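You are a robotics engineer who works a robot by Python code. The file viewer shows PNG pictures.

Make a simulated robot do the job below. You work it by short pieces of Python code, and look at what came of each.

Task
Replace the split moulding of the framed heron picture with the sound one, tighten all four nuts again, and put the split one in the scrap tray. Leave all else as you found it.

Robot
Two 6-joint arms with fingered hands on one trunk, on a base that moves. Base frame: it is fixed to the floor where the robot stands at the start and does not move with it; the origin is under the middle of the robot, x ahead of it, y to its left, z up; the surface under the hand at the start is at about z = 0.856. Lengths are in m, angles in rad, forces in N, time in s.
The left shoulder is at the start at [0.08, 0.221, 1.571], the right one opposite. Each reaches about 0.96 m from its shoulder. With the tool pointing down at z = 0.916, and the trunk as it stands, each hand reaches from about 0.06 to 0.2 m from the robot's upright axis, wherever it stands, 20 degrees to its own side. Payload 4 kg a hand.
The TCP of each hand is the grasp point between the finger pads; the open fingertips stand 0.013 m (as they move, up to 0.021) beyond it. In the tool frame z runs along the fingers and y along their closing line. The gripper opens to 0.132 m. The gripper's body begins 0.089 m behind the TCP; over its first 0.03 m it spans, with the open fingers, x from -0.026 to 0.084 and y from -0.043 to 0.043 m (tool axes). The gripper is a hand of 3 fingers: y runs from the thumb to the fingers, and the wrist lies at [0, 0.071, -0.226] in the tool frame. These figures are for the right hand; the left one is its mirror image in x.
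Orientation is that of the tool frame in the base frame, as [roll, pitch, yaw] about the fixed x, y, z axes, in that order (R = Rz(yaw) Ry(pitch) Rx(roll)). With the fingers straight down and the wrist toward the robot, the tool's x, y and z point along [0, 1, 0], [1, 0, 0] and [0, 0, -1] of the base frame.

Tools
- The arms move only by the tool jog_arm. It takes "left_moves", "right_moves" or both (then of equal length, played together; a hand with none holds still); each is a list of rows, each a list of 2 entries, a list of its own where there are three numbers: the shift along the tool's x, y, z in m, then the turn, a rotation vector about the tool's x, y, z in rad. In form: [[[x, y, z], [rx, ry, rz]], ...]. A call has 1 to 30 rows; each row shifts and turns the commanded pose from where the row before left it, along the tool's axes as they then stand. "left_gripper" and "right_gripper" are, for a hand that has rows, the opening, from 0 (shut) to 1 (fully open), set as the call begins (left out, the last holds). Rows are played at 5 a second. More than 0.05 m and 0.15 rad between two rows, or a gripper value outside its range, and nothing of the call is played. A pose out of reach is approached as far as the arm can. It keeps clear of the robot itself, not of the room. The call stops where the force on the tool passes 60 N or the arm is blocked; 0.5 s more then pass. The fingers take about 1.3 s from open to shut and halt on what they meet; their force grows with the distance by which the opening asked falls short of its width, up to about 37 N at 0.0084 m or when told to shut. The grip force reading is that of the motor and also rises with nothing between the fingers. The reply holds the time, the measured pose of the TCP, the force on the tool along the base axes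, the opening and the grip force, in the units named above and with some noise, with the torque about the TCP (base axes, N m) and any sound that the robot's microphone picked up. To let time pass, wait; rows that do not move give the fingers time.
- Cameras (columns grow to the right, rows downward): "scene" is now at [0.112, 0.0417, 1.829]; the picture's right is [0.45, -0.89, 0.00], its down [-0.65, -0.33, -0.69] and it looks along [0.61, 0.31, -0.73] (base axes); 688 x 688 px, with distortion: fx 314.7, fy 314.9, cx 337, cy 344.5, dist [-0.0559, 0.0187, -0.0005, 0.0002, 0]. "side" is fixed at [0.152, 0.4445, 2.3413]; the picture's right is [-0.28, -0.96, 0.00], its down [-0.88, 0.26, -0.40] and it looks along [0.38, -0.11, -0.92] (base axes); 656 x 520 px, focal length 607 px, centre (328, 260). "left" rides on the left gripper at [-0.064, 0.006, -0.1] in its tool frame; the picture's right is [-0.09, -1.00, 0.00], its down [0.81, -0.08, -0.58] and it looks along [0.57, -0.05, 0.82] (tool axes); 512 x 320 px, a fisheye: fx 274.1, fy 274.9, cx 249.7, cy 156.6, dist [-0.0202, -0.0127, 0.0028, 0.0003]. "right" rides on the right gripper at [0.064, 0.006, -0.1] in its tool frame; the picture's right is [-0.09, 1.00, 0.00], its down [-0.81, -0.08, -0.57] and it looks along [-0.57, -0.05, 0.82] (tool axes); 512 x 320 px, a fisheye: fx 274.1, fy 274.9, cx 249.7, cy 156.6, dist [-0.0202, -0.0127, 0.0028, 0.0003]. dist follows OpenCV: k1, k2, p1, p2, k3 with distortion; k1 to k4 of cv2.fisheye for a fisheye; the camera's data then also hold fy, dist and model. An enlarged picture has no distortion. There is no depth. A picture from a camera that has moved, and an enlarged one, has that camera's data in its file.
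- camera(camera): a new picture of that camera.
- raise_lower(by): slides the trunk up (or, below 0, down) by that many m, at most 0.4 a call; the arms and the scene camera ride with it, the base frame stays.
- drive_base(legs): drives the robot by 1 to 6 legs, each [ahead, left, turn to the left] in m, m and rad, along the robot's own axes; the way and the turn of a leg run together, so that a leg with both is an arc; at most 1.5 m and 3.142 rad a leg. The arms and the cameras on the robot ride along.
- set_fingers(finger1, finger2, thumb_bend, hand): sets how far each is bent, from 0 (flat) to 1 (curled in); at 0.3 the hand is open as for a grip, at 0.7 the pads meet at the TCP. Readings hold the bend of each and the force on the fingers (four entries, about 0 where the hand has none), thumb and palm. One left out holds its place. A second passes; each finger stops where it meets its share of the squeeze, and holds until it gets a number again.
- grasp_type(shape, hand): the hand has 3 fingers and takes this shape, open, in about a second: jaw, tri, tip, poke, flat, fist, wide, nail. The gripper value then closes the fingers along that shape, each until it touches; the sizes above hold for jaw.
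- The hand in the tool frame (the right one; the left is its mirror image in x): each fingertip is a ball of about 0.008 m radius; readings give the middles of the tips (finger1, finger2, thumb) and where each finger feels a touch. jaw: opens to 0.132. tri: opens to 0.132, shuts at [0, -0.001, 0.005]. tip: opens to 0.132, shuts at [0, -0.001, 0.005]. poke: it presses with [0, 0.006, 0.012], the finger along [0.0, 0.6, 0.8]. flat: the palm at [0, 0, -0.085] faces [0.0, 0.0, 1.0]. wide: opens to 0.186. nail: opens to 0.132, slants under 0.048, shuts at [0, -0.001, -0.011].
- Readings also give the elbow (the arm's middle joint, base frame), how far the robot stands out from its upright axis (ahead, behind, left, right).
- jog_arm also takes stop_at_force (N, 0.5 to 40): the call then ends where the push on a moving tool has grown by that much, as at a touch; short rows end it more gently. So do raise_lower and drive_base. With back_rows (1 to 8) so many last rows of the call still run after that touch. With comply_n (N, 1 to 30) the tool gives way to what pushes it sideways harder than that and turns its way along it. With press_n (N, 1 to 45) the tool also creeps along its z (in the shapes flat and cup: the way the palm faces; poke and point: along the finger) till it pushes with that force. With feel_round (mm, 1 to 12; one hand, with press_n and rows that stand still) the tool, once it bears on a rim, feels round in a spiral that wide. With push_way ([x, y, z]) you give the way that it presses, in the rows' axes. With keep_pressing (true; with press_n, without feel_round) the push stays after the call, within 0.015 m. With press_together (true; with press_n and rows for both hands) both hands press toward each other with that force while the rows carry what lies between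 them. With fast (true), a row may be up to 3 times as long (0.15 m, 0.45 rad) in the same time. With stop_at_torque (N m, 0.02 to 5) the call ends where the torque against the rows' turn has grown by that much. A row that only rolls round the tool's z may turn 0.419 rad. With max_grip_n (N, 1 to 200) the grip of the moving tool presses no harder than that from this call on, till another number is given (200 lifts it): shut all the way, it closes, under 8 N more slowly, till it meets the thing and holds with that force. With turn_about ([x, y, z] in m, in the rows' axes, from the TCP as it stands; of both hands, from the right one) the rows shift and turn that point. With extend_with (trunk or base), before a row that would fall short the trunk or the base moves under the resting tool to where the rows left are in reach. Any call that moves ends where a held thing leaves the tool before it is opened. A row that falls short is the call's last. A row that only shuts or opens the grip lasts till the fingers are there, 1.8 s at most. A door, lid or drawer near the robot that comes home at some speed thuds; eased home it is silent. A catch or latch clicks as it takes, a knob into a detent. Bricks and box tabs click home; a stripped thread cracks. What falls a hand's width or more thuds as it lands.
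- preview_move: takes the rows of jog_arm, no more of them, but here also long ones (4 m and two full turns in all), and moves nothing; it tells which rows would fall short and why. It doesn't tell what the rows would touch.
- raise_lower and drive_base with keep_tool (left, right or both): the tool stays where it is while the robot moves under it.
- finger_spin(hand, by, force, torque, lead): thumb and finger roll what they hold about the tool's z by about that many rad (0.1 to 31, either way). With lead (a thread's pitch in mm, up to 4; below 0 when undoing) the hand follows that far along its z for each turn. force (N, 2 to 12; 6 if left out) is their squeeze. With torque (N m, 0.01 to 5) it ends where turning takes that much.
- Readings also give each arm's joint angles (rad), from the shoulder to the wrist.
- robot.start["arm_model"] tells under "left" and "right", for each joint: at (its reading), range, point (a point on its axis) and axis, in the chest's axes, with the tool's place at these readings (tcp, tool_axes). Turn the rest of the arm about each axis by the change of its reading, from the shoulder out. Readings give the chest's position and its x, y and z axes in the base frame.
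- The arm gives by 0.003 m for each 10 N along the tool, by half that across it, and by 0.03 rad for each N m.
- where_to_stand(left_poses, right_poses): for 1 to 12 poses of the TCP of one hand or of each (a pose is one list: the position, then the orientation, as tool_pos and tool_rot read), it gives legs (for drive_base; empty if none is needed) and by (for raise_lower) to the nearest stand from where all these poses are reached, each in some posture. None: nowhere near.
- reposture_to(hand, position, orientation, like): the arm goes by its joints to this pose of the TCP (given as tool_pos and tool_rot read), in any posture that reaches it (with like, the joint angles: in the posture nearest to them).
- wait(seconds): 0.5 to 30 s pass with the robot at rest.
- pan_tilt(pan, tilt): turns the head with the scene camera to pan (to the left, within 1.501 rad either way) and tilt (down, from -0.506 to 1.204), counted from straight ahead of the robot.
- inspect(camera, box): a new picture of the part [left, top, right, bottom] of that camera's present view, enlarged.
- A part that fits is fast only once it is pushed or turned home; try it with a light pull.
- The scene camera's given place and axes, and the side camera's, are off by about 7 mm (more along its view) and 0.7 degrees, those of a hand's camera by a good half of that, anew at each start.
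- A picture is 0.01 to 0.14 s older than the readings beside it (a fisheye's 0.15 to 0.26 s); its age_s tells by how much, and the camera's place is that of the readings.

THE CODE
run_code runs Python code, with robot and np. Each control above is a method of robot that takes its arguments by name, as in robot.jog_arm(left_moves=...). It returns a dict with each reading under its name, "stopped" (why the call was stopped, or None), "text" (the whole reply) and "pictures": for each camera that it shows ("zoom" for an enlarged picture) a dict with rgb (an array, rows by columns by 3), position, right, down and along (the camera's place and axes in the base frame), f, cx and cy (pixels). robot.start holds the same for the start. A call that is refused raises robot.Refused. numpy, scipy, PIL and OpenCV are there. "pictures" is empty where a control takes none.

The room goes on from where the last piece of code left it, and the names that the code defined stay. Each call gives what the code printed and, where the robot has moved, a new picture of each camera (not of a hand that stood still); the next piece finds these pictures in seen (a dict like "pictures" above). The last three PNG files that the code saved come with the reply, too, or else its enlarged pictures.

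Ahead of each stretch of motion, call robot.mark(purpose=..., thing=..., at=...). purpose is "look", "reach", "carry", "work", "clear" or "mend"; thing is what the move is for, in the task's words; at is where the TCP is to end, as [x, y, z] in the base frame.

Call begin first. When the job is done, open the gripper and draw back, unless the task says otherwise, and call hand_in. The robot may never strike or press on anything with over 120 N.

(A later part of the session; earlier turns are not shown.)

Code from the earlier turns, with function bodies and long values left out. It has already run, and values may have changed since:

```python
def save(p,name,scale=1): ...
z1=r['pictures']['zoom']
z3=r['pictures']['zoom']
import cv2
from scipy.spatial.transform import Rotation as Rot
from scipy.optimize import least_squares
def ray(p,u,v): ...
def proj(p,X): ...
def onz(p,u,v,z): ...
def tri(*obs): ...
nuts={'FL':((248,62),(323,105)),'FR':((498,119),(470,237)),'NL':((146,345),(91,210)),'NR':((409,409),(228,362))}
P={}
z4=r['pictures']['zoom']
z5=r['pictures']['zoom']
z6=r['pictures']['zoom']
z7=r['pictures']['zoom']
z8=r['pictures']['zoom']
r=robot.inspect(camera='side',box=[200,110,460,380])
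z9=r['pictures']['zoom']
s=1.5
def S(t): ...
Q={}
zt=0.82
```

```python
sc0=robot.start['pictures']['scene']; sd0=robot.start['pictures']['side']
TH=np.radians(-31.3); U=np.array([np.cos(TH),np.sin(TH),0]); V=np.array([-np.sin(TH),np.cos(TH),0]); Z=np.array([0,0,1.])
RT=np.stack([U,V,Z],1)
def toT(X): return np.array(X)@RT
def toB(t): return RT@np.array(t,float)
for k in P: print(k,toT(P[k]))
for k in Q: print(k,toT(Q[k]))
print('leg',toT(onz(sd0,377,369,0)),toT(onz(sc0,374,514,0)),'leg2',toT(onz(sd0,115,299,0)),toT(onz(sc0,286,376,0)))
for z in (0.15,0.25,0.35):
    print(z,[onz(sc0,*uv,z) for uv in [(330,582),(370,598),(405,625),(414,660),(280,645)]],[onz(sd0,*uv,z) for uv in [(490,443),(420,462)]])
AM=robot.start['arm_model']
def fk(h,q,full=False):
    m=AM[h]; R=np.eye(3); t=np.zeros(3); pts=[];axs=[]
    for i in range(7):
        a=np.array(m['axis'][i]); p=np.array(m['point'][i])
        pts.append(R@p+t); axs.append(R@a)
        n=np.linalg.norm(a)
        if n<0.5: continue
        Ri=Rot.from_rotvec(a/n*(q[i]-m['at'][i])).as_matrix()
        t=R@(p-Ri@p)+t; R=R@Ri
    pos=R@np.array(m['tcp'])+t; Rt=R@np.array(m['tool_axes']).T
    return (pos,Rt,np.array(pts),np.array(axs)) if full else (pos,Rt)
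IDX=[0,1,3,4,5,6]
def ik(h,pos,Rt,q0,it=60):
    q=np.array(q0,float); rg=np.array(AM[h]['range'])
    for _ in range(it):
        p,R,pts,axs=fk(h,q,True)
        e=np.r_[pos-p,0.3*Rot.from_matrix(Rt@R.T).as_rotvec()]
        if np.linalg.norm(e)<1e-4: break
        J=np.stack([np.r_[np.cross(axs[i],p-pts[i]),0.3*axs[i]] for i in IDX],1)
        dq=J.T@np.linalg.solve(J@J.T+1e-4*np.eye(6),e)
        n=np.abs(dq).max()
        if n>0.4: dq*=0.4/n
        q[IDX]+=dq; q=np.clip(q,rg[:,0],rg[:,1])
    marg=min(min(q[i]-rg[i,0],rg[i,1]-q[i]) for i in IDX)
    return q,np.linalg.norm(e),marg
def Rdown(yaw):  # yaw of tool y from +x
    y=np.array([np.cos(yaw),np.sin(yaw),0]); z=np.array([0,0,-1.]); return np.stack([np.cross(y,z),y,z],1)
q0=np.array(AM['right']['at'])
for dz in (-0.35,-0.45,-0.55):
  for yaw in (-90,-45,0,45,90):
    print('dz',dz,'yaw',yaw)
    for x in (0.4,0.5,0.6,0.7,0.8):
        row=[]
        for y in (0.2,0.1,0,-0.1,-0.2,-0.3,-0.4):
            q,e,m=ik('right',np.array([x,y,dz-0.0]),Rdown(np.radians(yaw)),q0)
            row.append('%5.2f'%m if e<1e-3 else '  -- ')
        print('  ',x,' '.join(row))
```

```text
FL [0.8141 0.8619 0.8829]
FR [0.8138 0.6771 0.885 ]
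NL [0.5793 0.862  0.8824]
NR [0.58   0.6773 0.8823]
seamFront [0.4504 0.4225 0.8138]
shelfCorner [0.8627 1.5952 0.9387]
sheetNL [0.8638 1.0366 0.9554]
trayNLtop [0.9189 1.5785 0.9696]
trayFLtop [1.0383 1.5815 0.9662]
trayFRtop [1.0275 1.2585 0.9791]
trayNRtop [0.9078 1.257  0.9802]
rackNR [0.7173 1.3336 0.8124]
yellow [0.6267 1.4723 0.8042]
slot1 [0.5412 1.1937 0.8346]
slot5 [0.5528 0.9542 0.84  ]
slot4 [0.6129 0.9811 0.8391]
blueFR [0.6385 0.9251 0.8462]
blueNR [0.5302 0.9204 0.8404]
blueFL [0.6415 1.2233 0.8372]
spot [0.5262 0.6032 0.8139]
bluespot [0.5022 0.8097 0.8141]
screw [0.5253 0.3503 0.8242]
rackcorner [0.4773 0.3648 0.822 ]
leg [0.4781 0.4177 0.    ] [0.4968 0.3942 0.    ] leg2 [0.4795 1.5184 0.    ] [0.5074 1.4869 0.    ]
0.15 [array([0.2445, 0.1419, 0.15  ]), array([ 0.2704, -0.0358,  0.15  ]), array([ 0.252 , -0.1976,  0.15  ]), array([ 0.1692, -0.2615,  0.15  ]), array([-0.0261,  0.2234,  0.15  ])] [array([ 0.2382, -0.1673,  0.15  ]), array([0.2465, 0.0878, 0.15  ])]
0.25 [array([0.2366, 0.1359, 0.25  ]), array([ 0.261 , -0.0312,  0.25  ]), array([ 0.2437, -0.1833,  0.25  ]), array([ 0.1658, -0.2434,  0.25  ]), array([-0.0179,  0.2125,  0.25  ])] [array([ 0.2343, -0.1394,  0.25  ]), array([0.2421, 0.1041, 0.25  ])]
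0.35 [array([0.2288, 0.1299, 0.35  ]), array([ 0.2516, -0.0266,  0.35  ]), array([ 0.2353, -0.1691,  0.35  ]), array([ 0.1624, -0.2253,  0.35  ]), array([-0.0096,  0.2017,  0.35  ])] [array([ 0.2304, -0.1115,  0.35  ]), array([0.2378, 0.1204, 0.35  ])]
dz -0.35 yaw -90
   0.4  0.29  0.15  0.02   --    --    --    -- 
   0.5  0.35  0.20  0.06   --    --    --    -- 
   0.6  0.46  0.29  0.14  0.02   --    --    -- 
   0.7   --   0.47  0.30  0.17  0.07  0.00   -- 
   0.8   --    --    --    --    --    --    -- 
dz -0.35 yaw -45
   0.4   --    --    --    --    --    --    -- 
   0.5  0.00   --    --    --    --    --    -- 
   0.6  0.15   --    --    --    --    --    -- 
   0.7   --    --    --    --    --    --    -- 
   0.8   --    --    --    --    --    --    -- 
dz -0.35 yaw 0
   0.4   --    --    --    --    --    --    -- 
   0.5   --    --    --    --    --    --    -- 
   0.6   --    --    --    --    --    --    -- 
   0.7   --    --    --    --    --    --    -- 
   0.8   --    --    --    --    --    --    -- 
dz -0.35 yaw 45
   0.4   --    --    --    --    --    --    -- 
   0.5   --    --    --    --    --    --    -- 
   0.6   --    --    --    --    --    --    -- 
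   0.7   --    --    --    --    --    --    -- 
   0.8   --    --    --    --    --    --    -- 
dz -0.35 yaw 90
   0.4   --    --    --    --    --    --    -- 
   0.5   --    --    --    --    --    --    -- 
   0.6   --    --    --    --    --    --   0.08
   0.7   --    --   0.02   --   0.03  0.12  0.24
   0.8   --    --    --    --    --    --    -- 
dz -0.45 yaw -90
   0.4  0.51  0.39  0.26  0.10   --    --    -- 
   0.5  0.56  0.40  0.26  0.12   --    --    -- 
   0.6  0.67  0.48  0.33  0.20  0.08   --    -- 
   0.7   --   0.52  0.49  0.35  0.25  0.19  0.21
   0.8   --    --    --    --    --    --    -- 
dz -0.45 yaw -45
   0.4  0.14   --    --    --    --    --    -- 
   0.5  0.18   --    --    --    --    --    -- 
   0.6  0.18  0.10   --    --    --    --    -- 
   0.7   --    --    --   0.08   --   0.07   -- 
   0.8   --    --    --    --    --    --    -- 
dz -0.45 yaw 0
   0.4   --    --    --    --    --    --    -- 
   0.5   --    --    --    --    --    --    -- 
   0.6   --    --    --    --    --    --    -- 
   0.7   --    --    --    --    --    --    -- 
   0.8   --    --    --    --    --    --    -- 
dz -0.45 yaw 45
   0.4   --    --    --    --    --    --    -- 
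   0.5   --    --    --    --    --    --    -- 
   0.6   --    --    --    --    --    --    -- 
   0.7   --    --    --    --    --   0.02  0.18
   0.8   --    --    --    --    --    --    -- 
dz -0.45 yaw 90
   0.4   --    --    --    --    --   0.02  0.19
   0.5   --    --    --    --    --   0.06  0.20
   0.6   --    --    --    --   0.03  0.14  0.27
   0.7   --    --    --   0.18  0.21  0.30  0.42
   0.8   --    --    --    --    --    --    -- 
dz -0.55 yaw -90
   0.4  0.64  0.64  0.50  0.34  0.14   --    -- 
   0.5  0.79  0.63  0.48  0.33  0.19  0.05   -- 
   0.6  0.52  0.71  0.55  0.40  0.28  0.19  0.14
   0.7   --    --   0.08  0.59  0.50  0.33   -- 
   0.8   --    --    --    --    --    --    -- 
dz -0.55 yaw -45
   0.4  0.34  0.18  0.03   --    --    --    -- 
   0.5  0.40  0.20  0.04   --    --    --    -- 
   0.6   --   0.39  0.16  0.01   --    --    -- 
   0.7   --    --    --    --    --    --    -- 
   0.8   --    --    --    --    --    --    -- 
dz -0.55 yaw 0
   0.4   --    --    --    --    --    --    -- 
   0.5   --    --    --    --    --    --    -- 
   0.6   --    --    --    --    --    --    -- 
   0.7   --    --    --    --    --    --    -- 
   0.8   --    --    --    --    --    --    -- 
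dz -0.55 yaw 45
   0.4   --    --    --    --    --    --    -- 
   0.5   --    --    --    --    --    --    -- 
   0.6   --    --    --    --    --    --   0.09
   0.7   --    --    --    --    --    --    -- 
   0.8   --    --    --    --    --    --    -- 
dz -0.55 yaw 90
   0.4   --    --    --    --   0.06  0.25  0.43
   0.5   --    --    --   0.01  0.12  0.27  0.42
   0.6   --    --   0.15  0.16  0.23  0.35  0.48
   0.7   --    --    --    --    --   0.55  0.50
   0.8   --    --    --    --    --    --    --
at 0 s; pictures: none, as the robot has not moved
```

```python
def ikall(h,pos,Rt):
    # analytic-ish: solve wrist centre, then the wrist
    m=AM[h]; rg=np.array(m['range']); q0=np.array(m['at'])
    R0=np.array(m['tool_axes']).T; w_t=R0.T@(np.array(m['point'][5])-np.array(m['tcp']))
    w=pos+Rt@w_t
    f=lambda x: fk(h,[x[0],x[1],0,x[2],0,0,0],True)[2][5]-w
    sols=[]
    r=least_squares(f,[0,0.6,0.9],bounds=([-1.87,-1.15,0.03],[1.87,2.17,2.57]))
    if np.linalg.norm(r.fun)>0.01: return sols
    for s5,s6,s7 in [(0,-1.2,0),(0,-1.2,2.5),(0,-1.2,-2.5),(2.5,1.2,0),(-2.5,1.2,0),(2.5,1.2,2.5),(-2.5,1.2,-2.5),(2.5,1.2,-2.5),(-2.5,1.2,2.5),(0,0.6,0)]:
        q,e,mg=ik(h,pos,Rt,[r.x[0],r.x[1],0,r.x[2],s5,s6,s7],40)
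        if e<1e-3 and not any(np.abs(q-s[0]).max()<0.05 for s in sols): sols.append((q,mg))
    return sols
for h,pp in (('right',[0.55,-0.05,-0.5]),('left',[0.55,0.05,-0.5])):
  for yaw in range(-180,180,30):
    print(h,yaw,[(np.round(q[IDX],2).tolist(),round(m,2)) for q,m in ikall(h,np.array(pp),Rdown(np.radians(yaw)))])
```

```text
right -180 [([-0.41, 0.18, 1.75, -0.27, -1.29, -2.75], np.float64(0.25))]
right -150 [([-0.32, 0.17, 1.76, 0.14, -1.25, 2.94], np.float64(0.06))]
right -120 [([-0.25, 0.22, 1.7, 0.48, -1.41, 2.39], np.float64(0.59)), ([-0.25, 0.22, 1.7, -2.66, 1.41, -0.75], np.float64(0.2))]
right -90 [([-0.21, 0.3, 1.59, 0.68, -1.68, 1.94], np.float64(0.32)), ([-0.21, 0.3, 1.59, -2.46, 1.68, -1.2], np.float64(0.32))]
right -60 [([-0.22, 0.4, 1.44, 0.73, -1.97, 1.52], np.float64(0.03)), ([-0.22, 0.4, 1.44, -2.41, 1.97, -1.63], np.float64(0.03))]
right -30 []
right 0 []
right 30 []
right 60 []
right 90 []
right 120 [([-0.49, 0.34, 1.54, -0.72, -1.78, -1.8], np.float64(0.22)), ([-0.49, 0.34, 1.54, 2.42, 1.78, 1.35], np.float64(0.22))]
right 150 [([-0.47, 0.24, 1.67, -0.57, -1.5, -2.23], np.float64(0.51)), ([-0.47, 0.24, 1.67, 2.57, 1.5, 0.91], np.float64(0.29))]
left -180 [([-0.4, 0.18, 1.76, -0.26, -1.29, -2.76], np.float64(0.25))]
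left -150 [([-0.46, 0.24, 1.68, -0.56, -1.49, -2.24], np.float64(0.51)), ([-0.46, 0.24, 1.68, 2.58, 1.49, 0.9], np.float64(0.28))]
left -120 [([-0.48, 0.33, 1.55, -0.71, -1.78, -1.8], np.float64(0.23)), ([-0.48, 0.33, 1.55, 2.43, 1.78, 1.34], np.float64(0.23))]
left -90 []
left -60 []
left -30 []
left 0 []
left 30 []
left 60 [([-0.21, 0.4, 1.44, 0.73, -1.98, 1.51], np.float64(0.03)), ([-0.21, 0.4, 1.44, -2.41, 1.98, -1.63], np.float64(0.03))]
left 90 [([-0.2, 0.3, 1.59, 0.69, -1.69, 1.93], np.float64(0.32)), ([-0.2, 0.3, 1.59, -2.45, 1.69, -1.21], np.float64(0.32))]
left 120 [([-0.24, 0.22, 1.71, 0.49, -1.42, 2.39], np.float64(0.59)), ([-0.24, 0.22, 1.71, -2.65, 1.42, -0.76], np.float64(0.21))]
left 150 [([-0.31, 0.17, 1.77, 0.14, -1.26, 2.93], np.float64(0.07))]
at 0 s; pictures: none, as the robot has not moved
```

```python
def famA(h,pos,Rt):
    s=1 if h=='right' else 1
    best=None
    for seed in ([-0.4,0.35,0,1.4,-0.6,-1.6,-2.1],[-0.1,0.7,0,0.7,-0.6,-1.6,-1.6]):
        q,e,m=ik(h,pos,Rt,seed,80)
        if e<1e-3: return q,m
    return q,None
for dz in (-0.5,-0.55,-0.6,-0.65):
  for yaw in (90,110,180):
    print('dz',dz,'yaw',yaw,'   y=',(0.1,0.05,0,-0.05,-0.1,-0.15,-0.2,-0.3,-0.4))
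    for x in (0.32,0.4,0.52,0.64,0.68):
        row=[]
        for y in (0.1,0.05,0,-0.05,-0.1,-0.15,-0.2,-0.3,-0.4):
            q,m=famA('right',np.array([x,y,dz]),Rdown(np.radians(yaw)))
            row.append('%5.2f'%m if m is not None else '  -- ')
        print('  %.2f'%x,' '.join(row))
r=robot.inspect(camera='side',box=[430,150,560,300]); save(r['pictures']['zoom'],'a.png',1.5)
r=robot.inspect(camera='side',box=[90,380,230,520]); save(r['pictures']['zoom'],'b.png',1.5)
r=robot.inspect(camera='scene',box=[270,330,450,540]); save(r['pictures']['zoom'],'c.png',1.2)
```

```text
dz -0.5 yaw 90    y= (0.1, 0.05, 0, -0.05, -0.1, -0.15, -0.2, -0.3, -0.4)
  0.32   --    --    --    --    --    --    --   0.16  0.33
  0.40   --    --    --    --    --    --    --   0.14  0.31
  0.52   --    --    --    --    --    --   0.04  0.17  0.31
  0.64   --   0.22  0.14  0.12  0.13  0.15  0.19  0.29  0.42
  0.68   --    --    --   0.26  0.24  0.25  0.27  0.36  0.49
dz -0.5 yaw 110    y= (0.1, 0.05, 0, -0.05, -0.1, -0.15, -0.2, -0.3, -0.4)
  0.32   --    --    --    --    --   0.00  0.13  0.23  0.28
  0.40   --    --    --    --    --   0.07  0.16  0.35  0.46
  0.52  0.04  0.04  0.05  0.08  0.13  0.18  0.24  0.37  0.50
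  0.64  0.24  0.31  0.28  0.29  0.30  0.34  0.38  0.48  0.60
  0.68   --    --   0.41  0.39  0.39  0.41  0.45  0.54  0.66
dz -0.5 yaw 180    y= (0.1, 0.05, 0, -0.05, -0.1, -0.15, -0.2, -0.3, -0.4)
  0.32  0.41  0.44  0.37  0.28  0.22  0.17   --    --    -- 
  0.40  0.51  0.54  0.51  0.41  0.29  0.13   --    --    -- 
  0.52  0.56  0.47  0.38  0.27  0.16  0.05   --    --    -- 
  0.64  0.50  0.40  0.31  0.21  0.11  0.01   --    --    -- 
  0.68  0.51  0.40  0.30  0.20  0.11  0.01   --    --    -- 
dz -0.55 yaw 90    y= (0.1, 0.05, 0, -0.05, -0.1, -0.15, -0.2, -0.3, -0.4)
  0.32   --    --    --    --    --    --   0.02  0.28  0.45
  0.40   --    --    --    --    --    --   0.06  0.25  0.43
  0.52  0.01   --    --   0.00  0.03  0.08  0.14  0.28  0.42
  0.64   --    --   0.31  0.25  0.25  0.27  0.30  0.40  0.53
  0.68   --    --    --    --   0.40  0.38  0.40  0.48  0.62
dz -0.55 yaw 110    y= (0.1, 0.05, 0, -0.05, -0.1, -0.15, -0.2, -0.3, -0.4)
  0.32   --    --    --    --   0.01  0.12  0.24  0.36  0.41
  0.40   --    --    --   0.03  0.10  0.18  0.27  0.47  0.58
  0.52  0.16  0.15  0.16  0.19  0.23  0.28  0.35  0.48  0.62
  0.64   --   0.41  0.41  0.40  0.42  0.45  0.49  0.59  0.71
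  0.68   --    --    --   0.53  0.52  0.53  0.56  0.66  0.78
dz -0.55 yaw 180    y= (0.1, 0.05, 0, -0.05, -0.1, -0.15, -0.2, -0.3, -0.4)
  0.32  0.53  0.57  0.49  0.41  0.35  0.30  0.01   --    -- 
  0.40  0.64  0.66  0.58  0.47  0.33  0.16   --    --    -- 
  0.52  0.62  0.53  0.43  0.32  0.20  0.07   --    --    -- 
  0.64  0.57  0.46  0.36  0.25  0.14  0.03   --    --    -- 
  0.68  0.60  0.47  0.35  0.24  0.13  0.02   --    --    -- 
dz -0.6 yaw 90    y= (0.1, 0.05, 0, -0.05, -0.1, -0.15, -0.2, -0.3, -0.4)
  0.32   --    --    --    --    --   0.02  0.13  0.39  0.59
  0.40   --    --    --    --   0.01  0.08  0.17  0.36  0.55
  0.52  0.18  0.12  0.10  0.12  0.15  0.19  0.25  0.39  0.53
  0.64   --    --    --   0.28  0.40  0.41  0.43  0.53  0.66
  0.68   --    --    --    --    --    --   0.38  0.51  0.33
dz -0.6 yaw 110    y= (0.1, 0.05, 0, -0.05, -0.1, -0.15, -0.2, -0.3, -0.4)
  0.32   --    --    --   0.04  0.12  0.23  0.36  0.50  0.55
  0.40  0.06  0.07  0.10  0.14  0.21  0.29  0.39  0.59  0.71
  0.52  0.29  0.27  0.27  0.30  0.34  0.39  0.46  0.60  0.74
  0.64   --    --   0.34  0.54  0.54  0.57  0.61  0.71  0.84
  0.68   --    --    --    --   0.41  0.60  0.70  0.76  0.67
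dz -0.6 yaw 180    y= (0.1, 0.05, 0, -0.05, -0.1, -0.15, -0.2, -0.3, -0.4)
  0.32  0.65  0.69  0.63  0.55  0.49  0.36  0.03   --    -- 
  0.40  0.76  0.75  0.65  0.54  0.38  0.20   --    --    -- 
  0.52  0.69  0.59  0.48  0.37  0.23  0.09   --    --    -- 
  0.64  0.67  0.54  0.42  0.30  0.17  0.05   --    --    -- 
  0.68   --   0.57  0.43  0.30  0.17  0.04   --    --    -- 
dz -0.65 yaw 90    y= (0.1, 0.05, 0, -0.05, -0.1, -0.15, -0.2, -0.3, -0.4)
  0.32   --    --    --    --   0.05  0.14  0.24  0.50  0.74
  0.40  0.06  0.04  0.05  0.08  0.13  0.20  0.28  0.47  0.66
  0.52   --   0.30  0.25  0.25  0.27  0.31  0.37  0.50  0.65
  0.64   --    --    --    --    --   0.23  0.48  0.58  0.45
  0.68   --    --    --    --    --    --    --    --    -- 
dz -0.65 yaw 110    y= (0.1, 0.05, 0, -0.05, -0.1, -0.15, -0.2, -0.3, -0.4)
  0.32  0.07  0.08  0.10  0.16  0.24  0.34  0.46  0.66  0.71
  0.40  0.19  0.19  0.21  0.26  0.32  0.40  0.50  0.71  0.87
  0.52  0.47  0.41  0.40  0.42  0.46  0.51  0.57  0.72  0.86
  0.64   --    --    --    --   0.48  0.65  0.74  0.79  0.71
  0.68   --    --    --    --    --    --    --   0.33   -- 
dz -0.65 yaw 180    y= (0.1, 0.05, 0, -0.05, -0.1, -0.15, -0.2, -0.3, -0.4)
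  0.32  0.77  0.81  0.78  0.71  0.65  0.41  0.05   --    -- 
  0.40  0.88  0.83  0.73  0.61  0.44  0.24   --    --    -- 
  0.52  0.79  0.67  0.56  0.43  0.28  0.12   --    --    -- 
  0.64   --   0.58  0.51  0.36  0.22  0.08   --    --    -- 
  0.68   --    --   0.37  0.39  0.23  0.08   --    --    --
at 0 s; pictures: a.png, b.png, c.png
```

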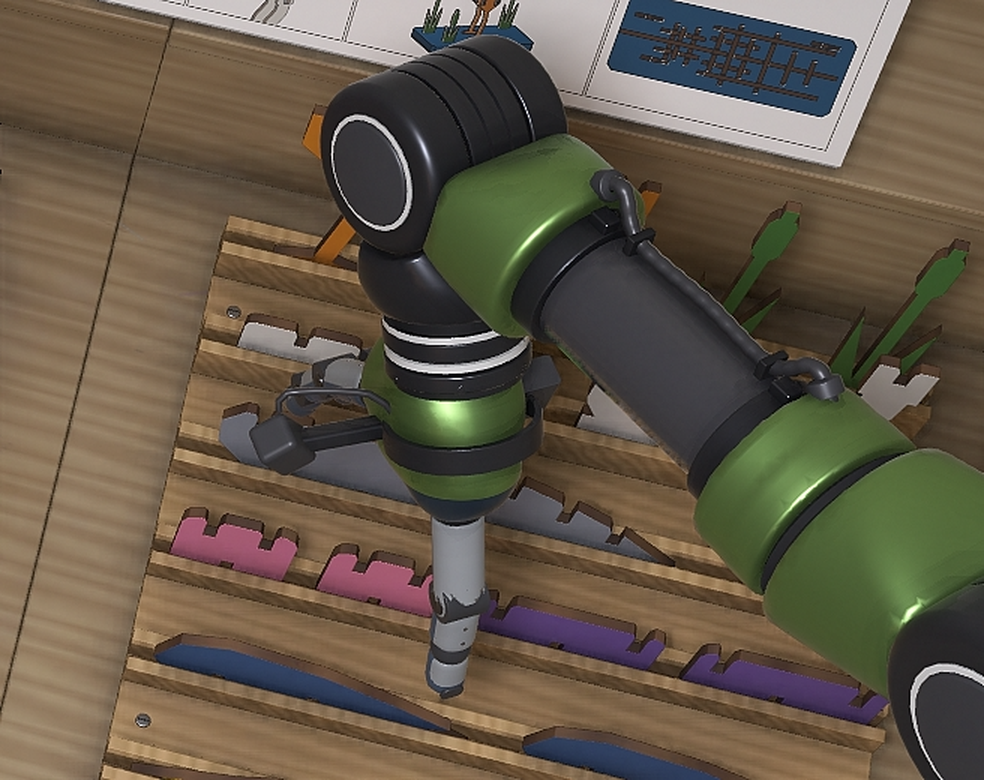

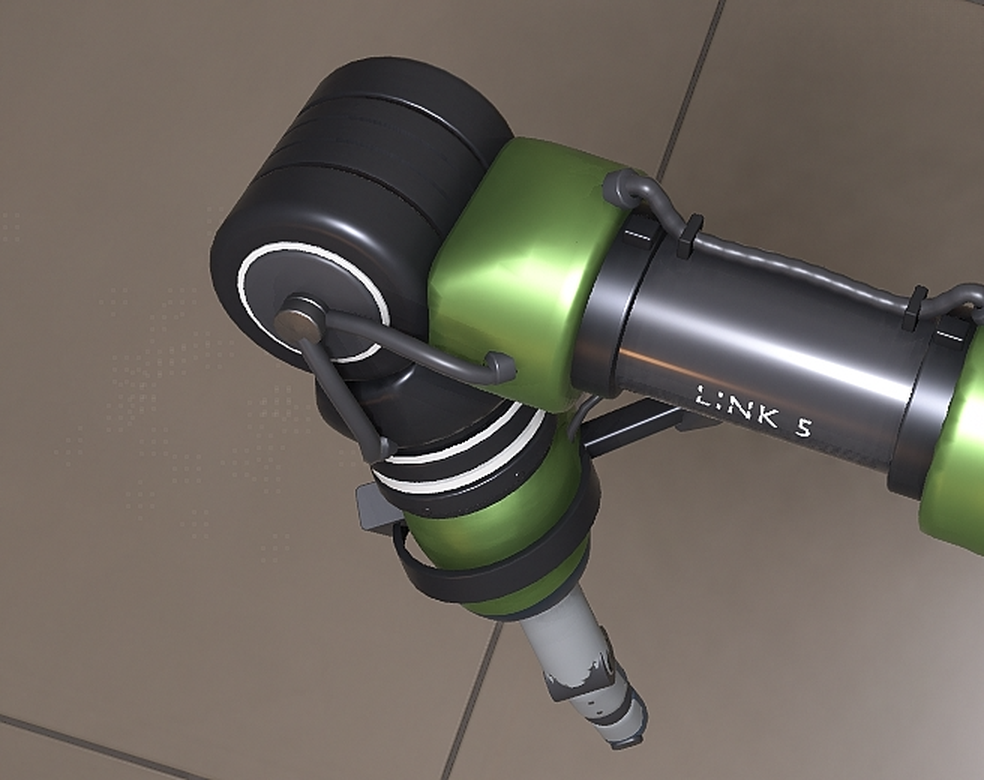

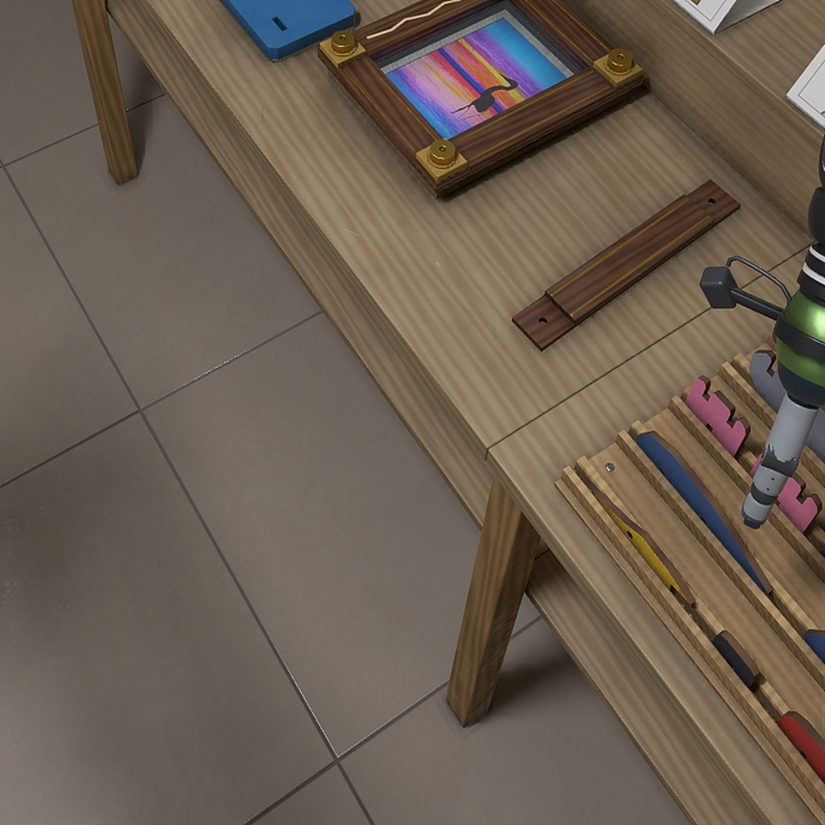

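```python
poses={'FL':(0.814,0.862,0.875,95),'FLup':(0.814,0.862,0.92,95),'FR':(0.814,0.677,0.875,95),'NL':(0.58,0.862,0.875,130),'NLup':(0.58,0.862,0.92,130),'NR':(0.58,0.677,0.875,120),'NRup':(0.58,0.677,0.92,120),
'fs':(0.785,0.77,0.855,180),'fsup':(0.785,0.77,0.90,180),'fspark':(0.72,1.05,0.825,180),'ns':(0.58,0.77,0.855,180),'nspark':(0.5,0.77,0.825,180),'split':(0.697,0.862,0.855,90),'splitup':(0.697,0.862,0.895,90),'sound':(0.686,0.5,0.825,94)}
for vr in (0.87,0.89):
  for cz in (1.44,1.47,1.50):
    out=[]
    for k,(u,v,z,yw) in poses.items():
        q,m=famA('right',np.array([u-0.175-0.004,v-vr,z-cz]),Rdown(np.radians(yw)))
        out.append('%s %s'%(k,'--' if m is None else '%.2f'%m))
    print(vr,cz,' | '.join(out))
qt,m=famA('right',np.array([0.38,-0.30,1.01-1.572]),Rdown(np.radians(120))); print(qt,m)
for t in np.linspace(0,1,9):
    p,R=fk('right',q0+(qt-q0)*t); print(p+[0.004,0,1.572],R[:,2])
goal=toB([0.175,0.885,0]); th=TH+0.004
A=np.array([[np.sin(th)/th,-(1-np.cos(th))/th],[(1-np.cos(th))/th,np.sin(th)/th]])
leg=np.linalg.solve(A,goal[:2]); print(goal,leg)
for t in np.linspace(0.1,1,10):
    a=th*t; X=np.array([[np.sin(a)/a,-(1-np.cos(a))/a],[(1-np.cos(a))/a,np.sin(a)/a]])@leg*t; print(toT([*X,0])[:2],np.degrees(a-TH))
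```

```text
0.87 1.44 FL 0.35 | FLup 0.20 | FR 0.37 | NL 0.23 | NLup 0.13 | NR 0.41 | NRup 0.30 | fs 0.17 | fsup 0.14 | fspark 0.80 | ns 0.37 | nspark 0.54 | split 0.06 | splitup -- | sound 0.56
0.87 1.47 FL -- | FLup 0.29 | FR 0.44 | NL 0.30 | NLup 0.20 | NR 0.48 | NRup 0.37 | fs 0.20 | fsup 0.16 | fspark 0.62 | ns 0.40 | nspark 0.63 | split 0.14 | splitup 0.04 | sound 0.63
0.87 1.5 FL -- | FLup 0.40 | FR 0.53 | NL 0.36 | NLup 0.26 | NR 0.55 | NRup 0.44 | fs 0.22 | fsup 0.18 | fspark 0.18 | ns 0.44 | nspark 0.69 | split 0.23 | splitup 0.11 | sound 0.70
0.89 1.44 FL 0.33 | FLup 0.20 | FR 0.38 | NL 0.25 | NLup 0.15 | NR 0.45 | NRup 0.34 | fs 0.12 | fsup 0.10 | fspark 0.84 | ns 0.30 | nspark 0.52 | split 0.07 | splitup -- | sound 0.59
0.89 1.47 FL 0.40 | FLup 0.28 | FR 0.46 | NL 0.32 | NLup 0.22 | NR 0.52 | NRup 0.41 | fs 0.14 | fsup 0.12 | fspark 0.75 | ns 0.33 | nspark 0.56 | split 0.14 | splitup 0.04 | sound 0.66
0.89 1.5 FL -- | FLup 0.38 | FR 0.54 | NL 0.39 | NLup 0.28 | NR 0.59 | NRup 0.48 | fs 0.17 | fsup 0.13 | fspark 0.52 | ns 0.36 | nspark 0.61 | split 0.23 | splitup 0.12 | sound 0.74
[ 0.0588 -0.2981  0.      2.0738 -0.5799 -1.3815 -2.1593] 0.491783637053524
[ 0.6223 -0.0704  1.0138] [ 0.0045  0.0025 -1.    ]
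[ 0.6313 -0.085   0.9832] [ 0.1351  0.1313 -0.9821]
[ 0.6266 -0.1026  0.9632] [ 0.2168  0.2427 -0.9456]
[ 0.6082 -0.1238  0.9519] [ 0.247   0.3268 -0.9123]
[ 0.5775 -0.1492  0.9474] [ 0.2325  0.3723 -0.8985]
[ 0.5369 -0.1794  0.9494] [ 0.1863  0.3682 -0.9109]
[ 0.4893 -0.2149  0.9589] [ 0.1238  0.3056 -0.9441]
[ 0.4376 -0.2555  0.9781] [ 0.0588  0.1812 -0.9817]
[ 0.384 -0.3    1.01 ] [ 0.  0. -1.]
[0.6093 0.6653 0.    ] [0.4139 0.8141]
[-0.0045  0.0912] 28.192918311805233
[-0.004   0.1825] 25.085836623610465
[0.0015 0.2737] 21.978754935415697
[0.0119 0.3644] 18.87167324722093
[0.0271 0.4544] 15.764591559026165
[0.0473 0.5435] 12.6575098708314
[0.0722 0.6314] 9.55042818263663
[0.1019 0.7177] 6.443346494441861
[0.1362 0.8024] 3.336264806247095
[0.175 0.885] 0.2291831180523295
at 0 s; pictures: none, as the robot has not moved
```

```python
def rpy(R): return Rot.from_matrix(R).as_euler('xyz').tolist()
def Rof(r,h='right'): return Rot.from_euler('xyz',r[h+'_tool_rot']).as_matrix()
def show(r,h='right'):
    R=Rof(r,h); y=R[:,1]
    print('t',r['clock'],'stop',r['stopped'],'| T',toT(r[h+'_tool_pos']),'yaw %.2f'%np.degrees(np.arctan2(y@V,y@U)),'zax',toT(R[:,2]),'| F',toT(r[h+'_ft_force']).round(1),'Tq',toT(r[h+'_ft_torque']).round(2),'| w',r[h+'_width'],'gf',r[h+'_grasp_force'],'ff',r[h+'_finger forces'],'| q',r[h+'_joint angles'],'chest z',r['chest position'][2])
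robot.mark(purpose='reach',thing='near right nut of the framed heron picture',at=[0.38,-0.30,1.07])
qt,m=famA('right',np.array([0.376,-0.30,1.07-1.572]),Rdown(np.radians(120)))
r=robot.reposture_to(hand='right',position=[0.38,-0.30,1.07],orientation=rpy(Rdown(np.radians(120))),like=qt.tolist()); print(r['text'])
```

```text
clock: 4.0
left_tool_pos: [0.3295, 0.708, 1.0376]
left_tool_rot: [-3.14, 0.001, 1.572]
left_ft_force: [-0.4, -0.7, -0.2]
left_ft_torque: [-0.02, 0.0, -0.01]
left_width: 0.1317
left_grasp_force: 0.0
left_shape: jaw
left_bend: [0.3, 0.3, 0.3]
left_finger forces: [0.0, 0.0, 0.0, 0.0, 0.0, 0.0]
left_fingertips: [[-0.012, 0.0736, 0.0048], [0.0121, 0.0733, 0.0048], [-0.0002, -0.075, 0.004]]
left_joint angles: [0.99, 0.581, 0.0, 1.058, -0.628, -1.988, -1.148]
left_elbow: [0.2098, 0.421, 1.2817]
right_tool_pos: [0.3811, -0.2998, 1.0708]
right_tool_rot: [3.14, -0.002, -2.614]
right_ft_force: [-0.2, -0.4, 0.2]
right_ft_torque: [0.03, 0.01, 0.01]
right_width: 0.1318
right_grasp_force: 0.0
right_shape: jaw
right_bend: [0.3, 0.3, 0.3]
right_finger forces: [0.0, 0.1, 0.0, 0.0, 0.0, 0.1]
right_fingertips: [[0.0125, 0.0743, 0.0055], [-0.0114, 0.0742, 0.0045], [0.0004, -0.0745, 0.0043]]
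right_joint angles: [0.073, -0.279, 0.0, 2.241, -0.559, -1.527, -2.274]
right_elbow: [0.014, -0.2146, 1.199]
trunk travel left (down, up): [-0.824, 0.016]
robot x, y, heading: [-0.0011, 0.0003, -0.004]
stands out: [0.465, 0.29, 0.762, 0.379]
chest position: [0.0026, 0.0024, 1.5706]
chest axes: [[1.0, 0.0, -0.0015], [0.0, 1.0, -0.0013], [0.0015, 0.0013, 1.0]]
head pan, tilt: [0.464, 0.81]
at 4 s; pictures: scene, right, side
```

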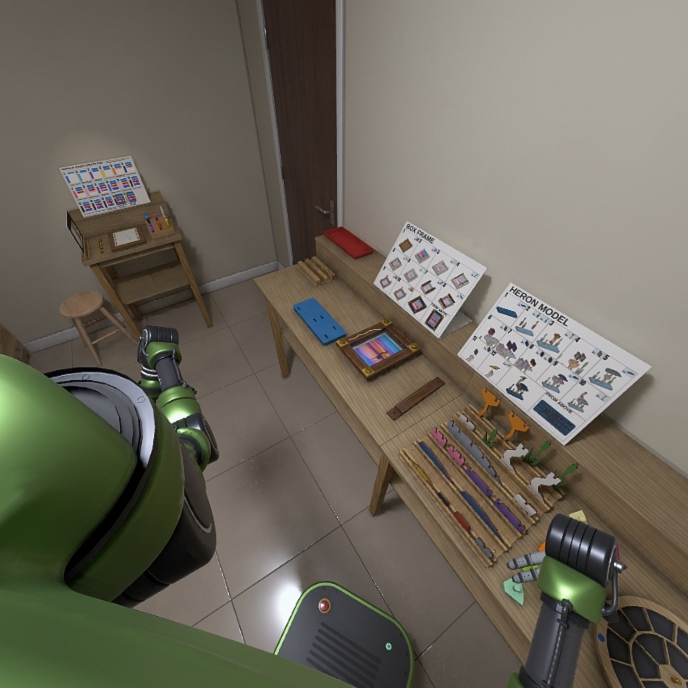

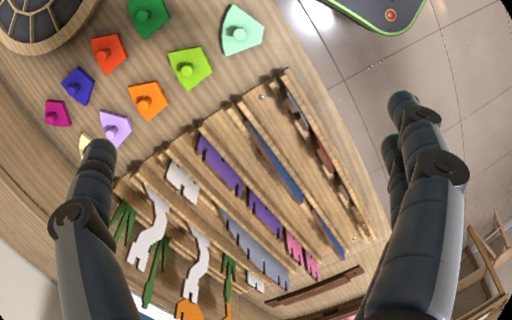

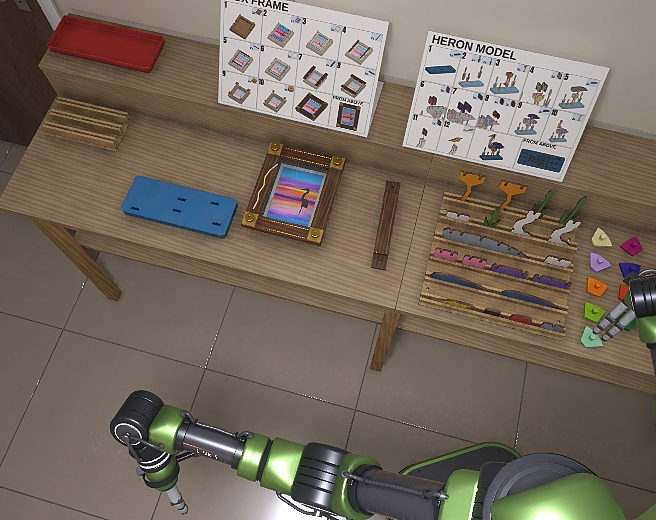

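```python
r=robot.inspect(camera='scene',box=[368,322,428,382]); z10=r['pictures']['zoom']; save(z10,'a.png',1.5)
r=robot.inspect(camera='side',box=[255,125,365,210]); z11=r['pictures']['zoom']; save(z11,'b.png',1.5)
robot.mark(purpose='reach',thing='near right nut of the framed heron picture',at=toB([0.555,0.585,1.07]).tolist())
r=robot.drive_base(legs=[[float(leg[0]),float(leg[1]),float(th)]]); print(r['text']); show(r)
print(toT([*r['robot x, y, heading'][:2],0]),np.degrees(r['robot x, y, heading'][2]))
```

```text
clock: 8.8
left_tool_pos: [1.2683, 1.1007, 1.0378]
left_tool_rot: [-3.137, 0.005, 1.02]
left_ft_force: [-0.1, 0.7, 0.1]
left_ft_torque: [0.0, -0.01, 0.03]
left_width: 0.1317
left_grasp_force: 0.1
left_shape: jaw
left_bend: [0.3, 0.3, 0.3]
left_finger forces: [0.0, 0.0, 0.0, 0.0, 0.0, 0.0]
left_fingertips: [[-0.012, 0.0736, 0.0048], [0.0121, 0.0733, 0.0048], [-0.0002, -0.075, 0.004]]
left_joint angles: [0.99, 0.579, 0.0, 1.065, -0.63, -1.991, -1.15]
left_elbow: [1.0165, 0.9164, 1.2768]
right_tool_pos: [0.7818, 0.216, 1.0698]
right_tool_rot: [3.141, -0.001, 3.116]
right_ft_force: [0.4, 0.0, -0.3]
right_ft_torque: [0.0, -0.02, 0.02]
right_width: 0.1318
right_grasp_force: 0.0
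right_shape: jaw
right_bend: [0.3, 0.3, 0.3]
right_finger forces: [0.0, 0.0, 0.1, 0.1, 0.0, 0.0]
right_fingertips: [[0.0125, 0.0743, 0.0055], [-0.0114, 0.0742, 0.0045], [0.0004, -0.0745, 0.0043]]
right_joint angles: [0.079, -0.281, 0.0, 2.243, -0.555, -1.524, -2.276]
right_elbow: [0.512, 0.4814, 1.2009]
trunk travel left (down, up): [-0.824, 0.016]
robot x, y, heading: [0.6146, 0.6687, -0.552]
stands out: [0.466, 0.29, 0.763, 0.379]
chest position: [0.6201, 0.6718, 1.5705]
chest axes: [[0.8513, -0.5247, -0.0022], [0.5247, 0.8513, -0.0026], [0.0032, 0.001, 1.0]]
head pan, tilt: [0.464, 0.81]
t 8.8 stop None | T [0.5558 0.5907 1.0698] yaw 119.83 zax [-0.0012  0.     -1.    ] | F [ 0.3  0.2 -0.3] Tq [ 0.01 -0.02  0.02] | w 0.1318 gf 0.0 ff [0.0, 0.0, 0.1, 0.1, 0.0, 0.0] | q [0.079, -0.281, 0.0, 2.243, -0.555, -1.524, -2.276] chest z 1.5705
[0.1777 0.8907 0.    ] -31.627270291221446
at 9 s; pictures: scene, right, left, side, a.png, b.png
```

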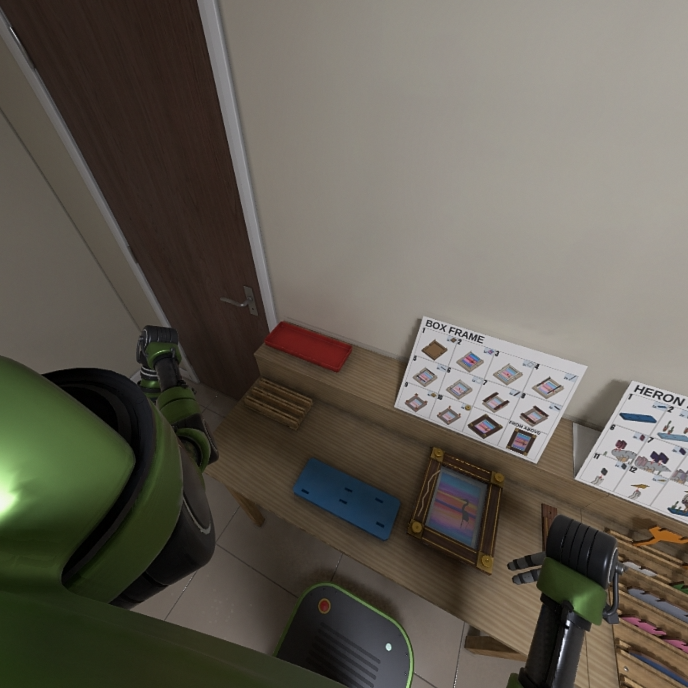

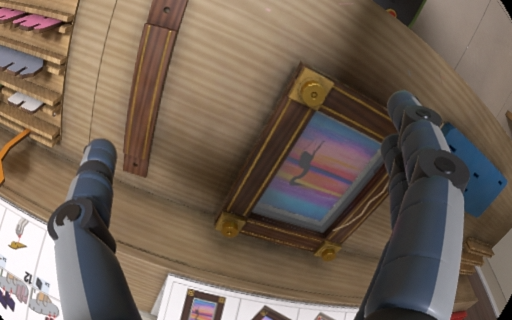

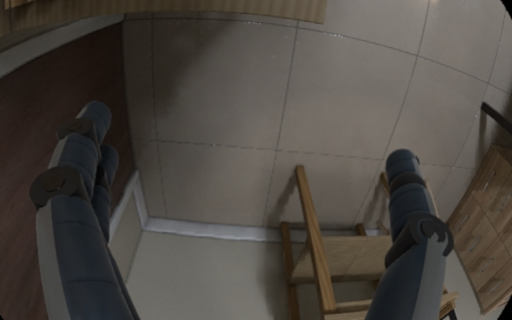

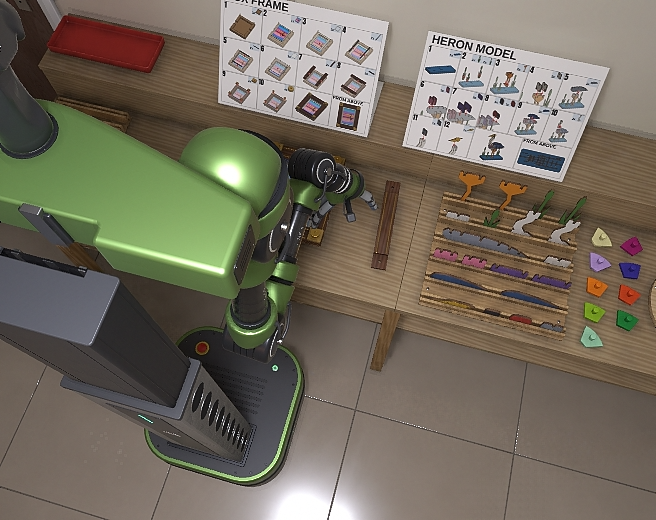

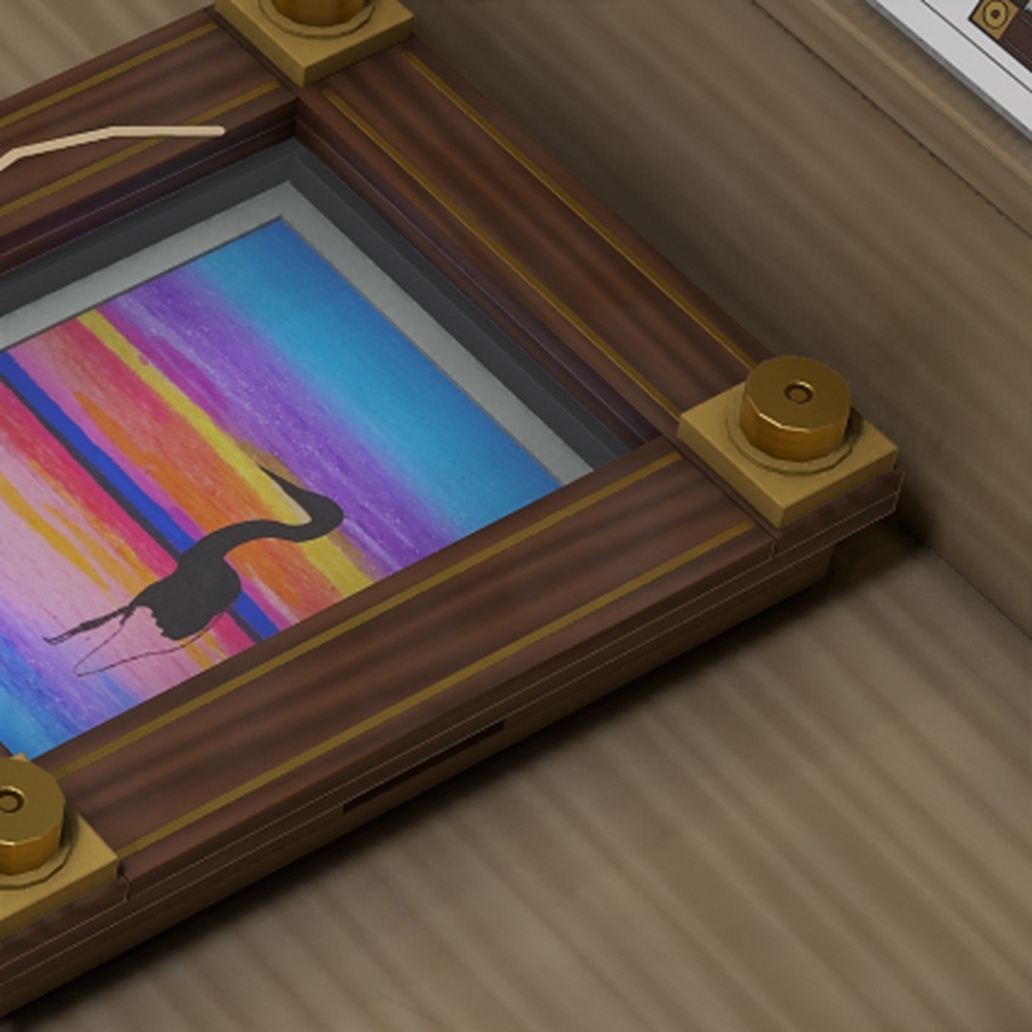

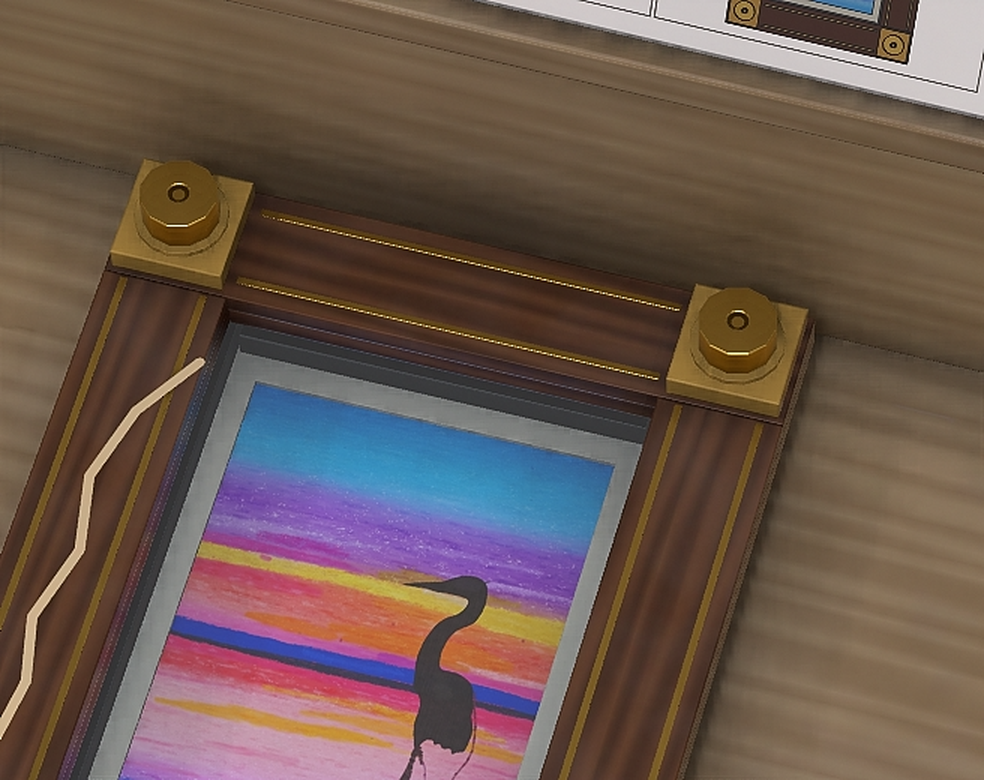

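```python
last=r
SZ={'scene':(688,688),'side':(656,520),'right':(512,320),'left':(512,320)}
def zoom(cam,X,half,ref=None):
    p=ref or robot.camera(camera=cam)['pictures'][cam]
    u,v=proj(p,X)[0]; W,H=SZ[cam]; hx=half; hy=half*H/W
    u=min(max(u,hx),W-hx); v=min(max(v,hy),H-hy)
    rr=robot.inspect(camera=cam,box=[int(u-hx),int(v-hy),int(u+hx),int(v+hy)])
    z=rr['pictures']['zoom']; z['reply']={k:v for k,v in rr.items() if k not in('pictures','text')}
    return z
s1=zoom('scene',toB([0.697,0.77,0.87]),72); save(s1,'a.png',1.5)
h1=zoom('right',toB([0.58,0.677,0.88]),45); save(h1,'b.png',2)
h2=zoom('right',toB([0.814,0.77,0.88]),90); save(h2,'c.png',2)
for z in (s1,h1,h2): print({a:b for a,b in z.items() if a not in('rgb',)})
```

```text
{'position': array([0.7318, 0.6488, 1.829 ]), 'right': array([-0.0875, -0.9962,  0.0013]), 'down': array([-0.724 ,  0.0627, -0.6869]), 'along': array([ 0.6842, -0.0611, -0.7267]), 'f': 1424.3, 'cx': -178.9, 'cy': -366.2, 'age_s': 0.021, 'reply': {'stopped': None, '4.53 times; it has an f, cx and cy of its own': ''}}
{'position': array([0.7184, 0.2224, 1.169 ]), 'right': array([ 0.1188,  0.9929, -0.0008]), 'down': array([ 0.8129, -0.0967,  0.5742]), 'along': array([ 0.5701, -0.0689, -0.8186]), 'f': 1398.8, 'cx': -78.6, 'cy': 573.5, 'age_s': 0.214, 'reply': {'stopped': None, '5.10 times; it has an f, cx and cy of its own': ''}}
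{'position': array([0.7184, 0.2224, 1.169 ]), 'right': array([ 0.1188,  0.9929, -0.0008]), 'down': array([ 0.8129, -0.0967,  0.5742]), 'along': array([ 0.5701, -0.0689, -0.8186]), 'f': 662.3, 'cx': 153.2, 'cy': 25.6, 'age_s': 0.214, 'reply': {'stopped': None, '2.42 times; it has an f, cx and cy of its own': ''}}
at 9 s; pictures: a.png, b.png, c.png
```

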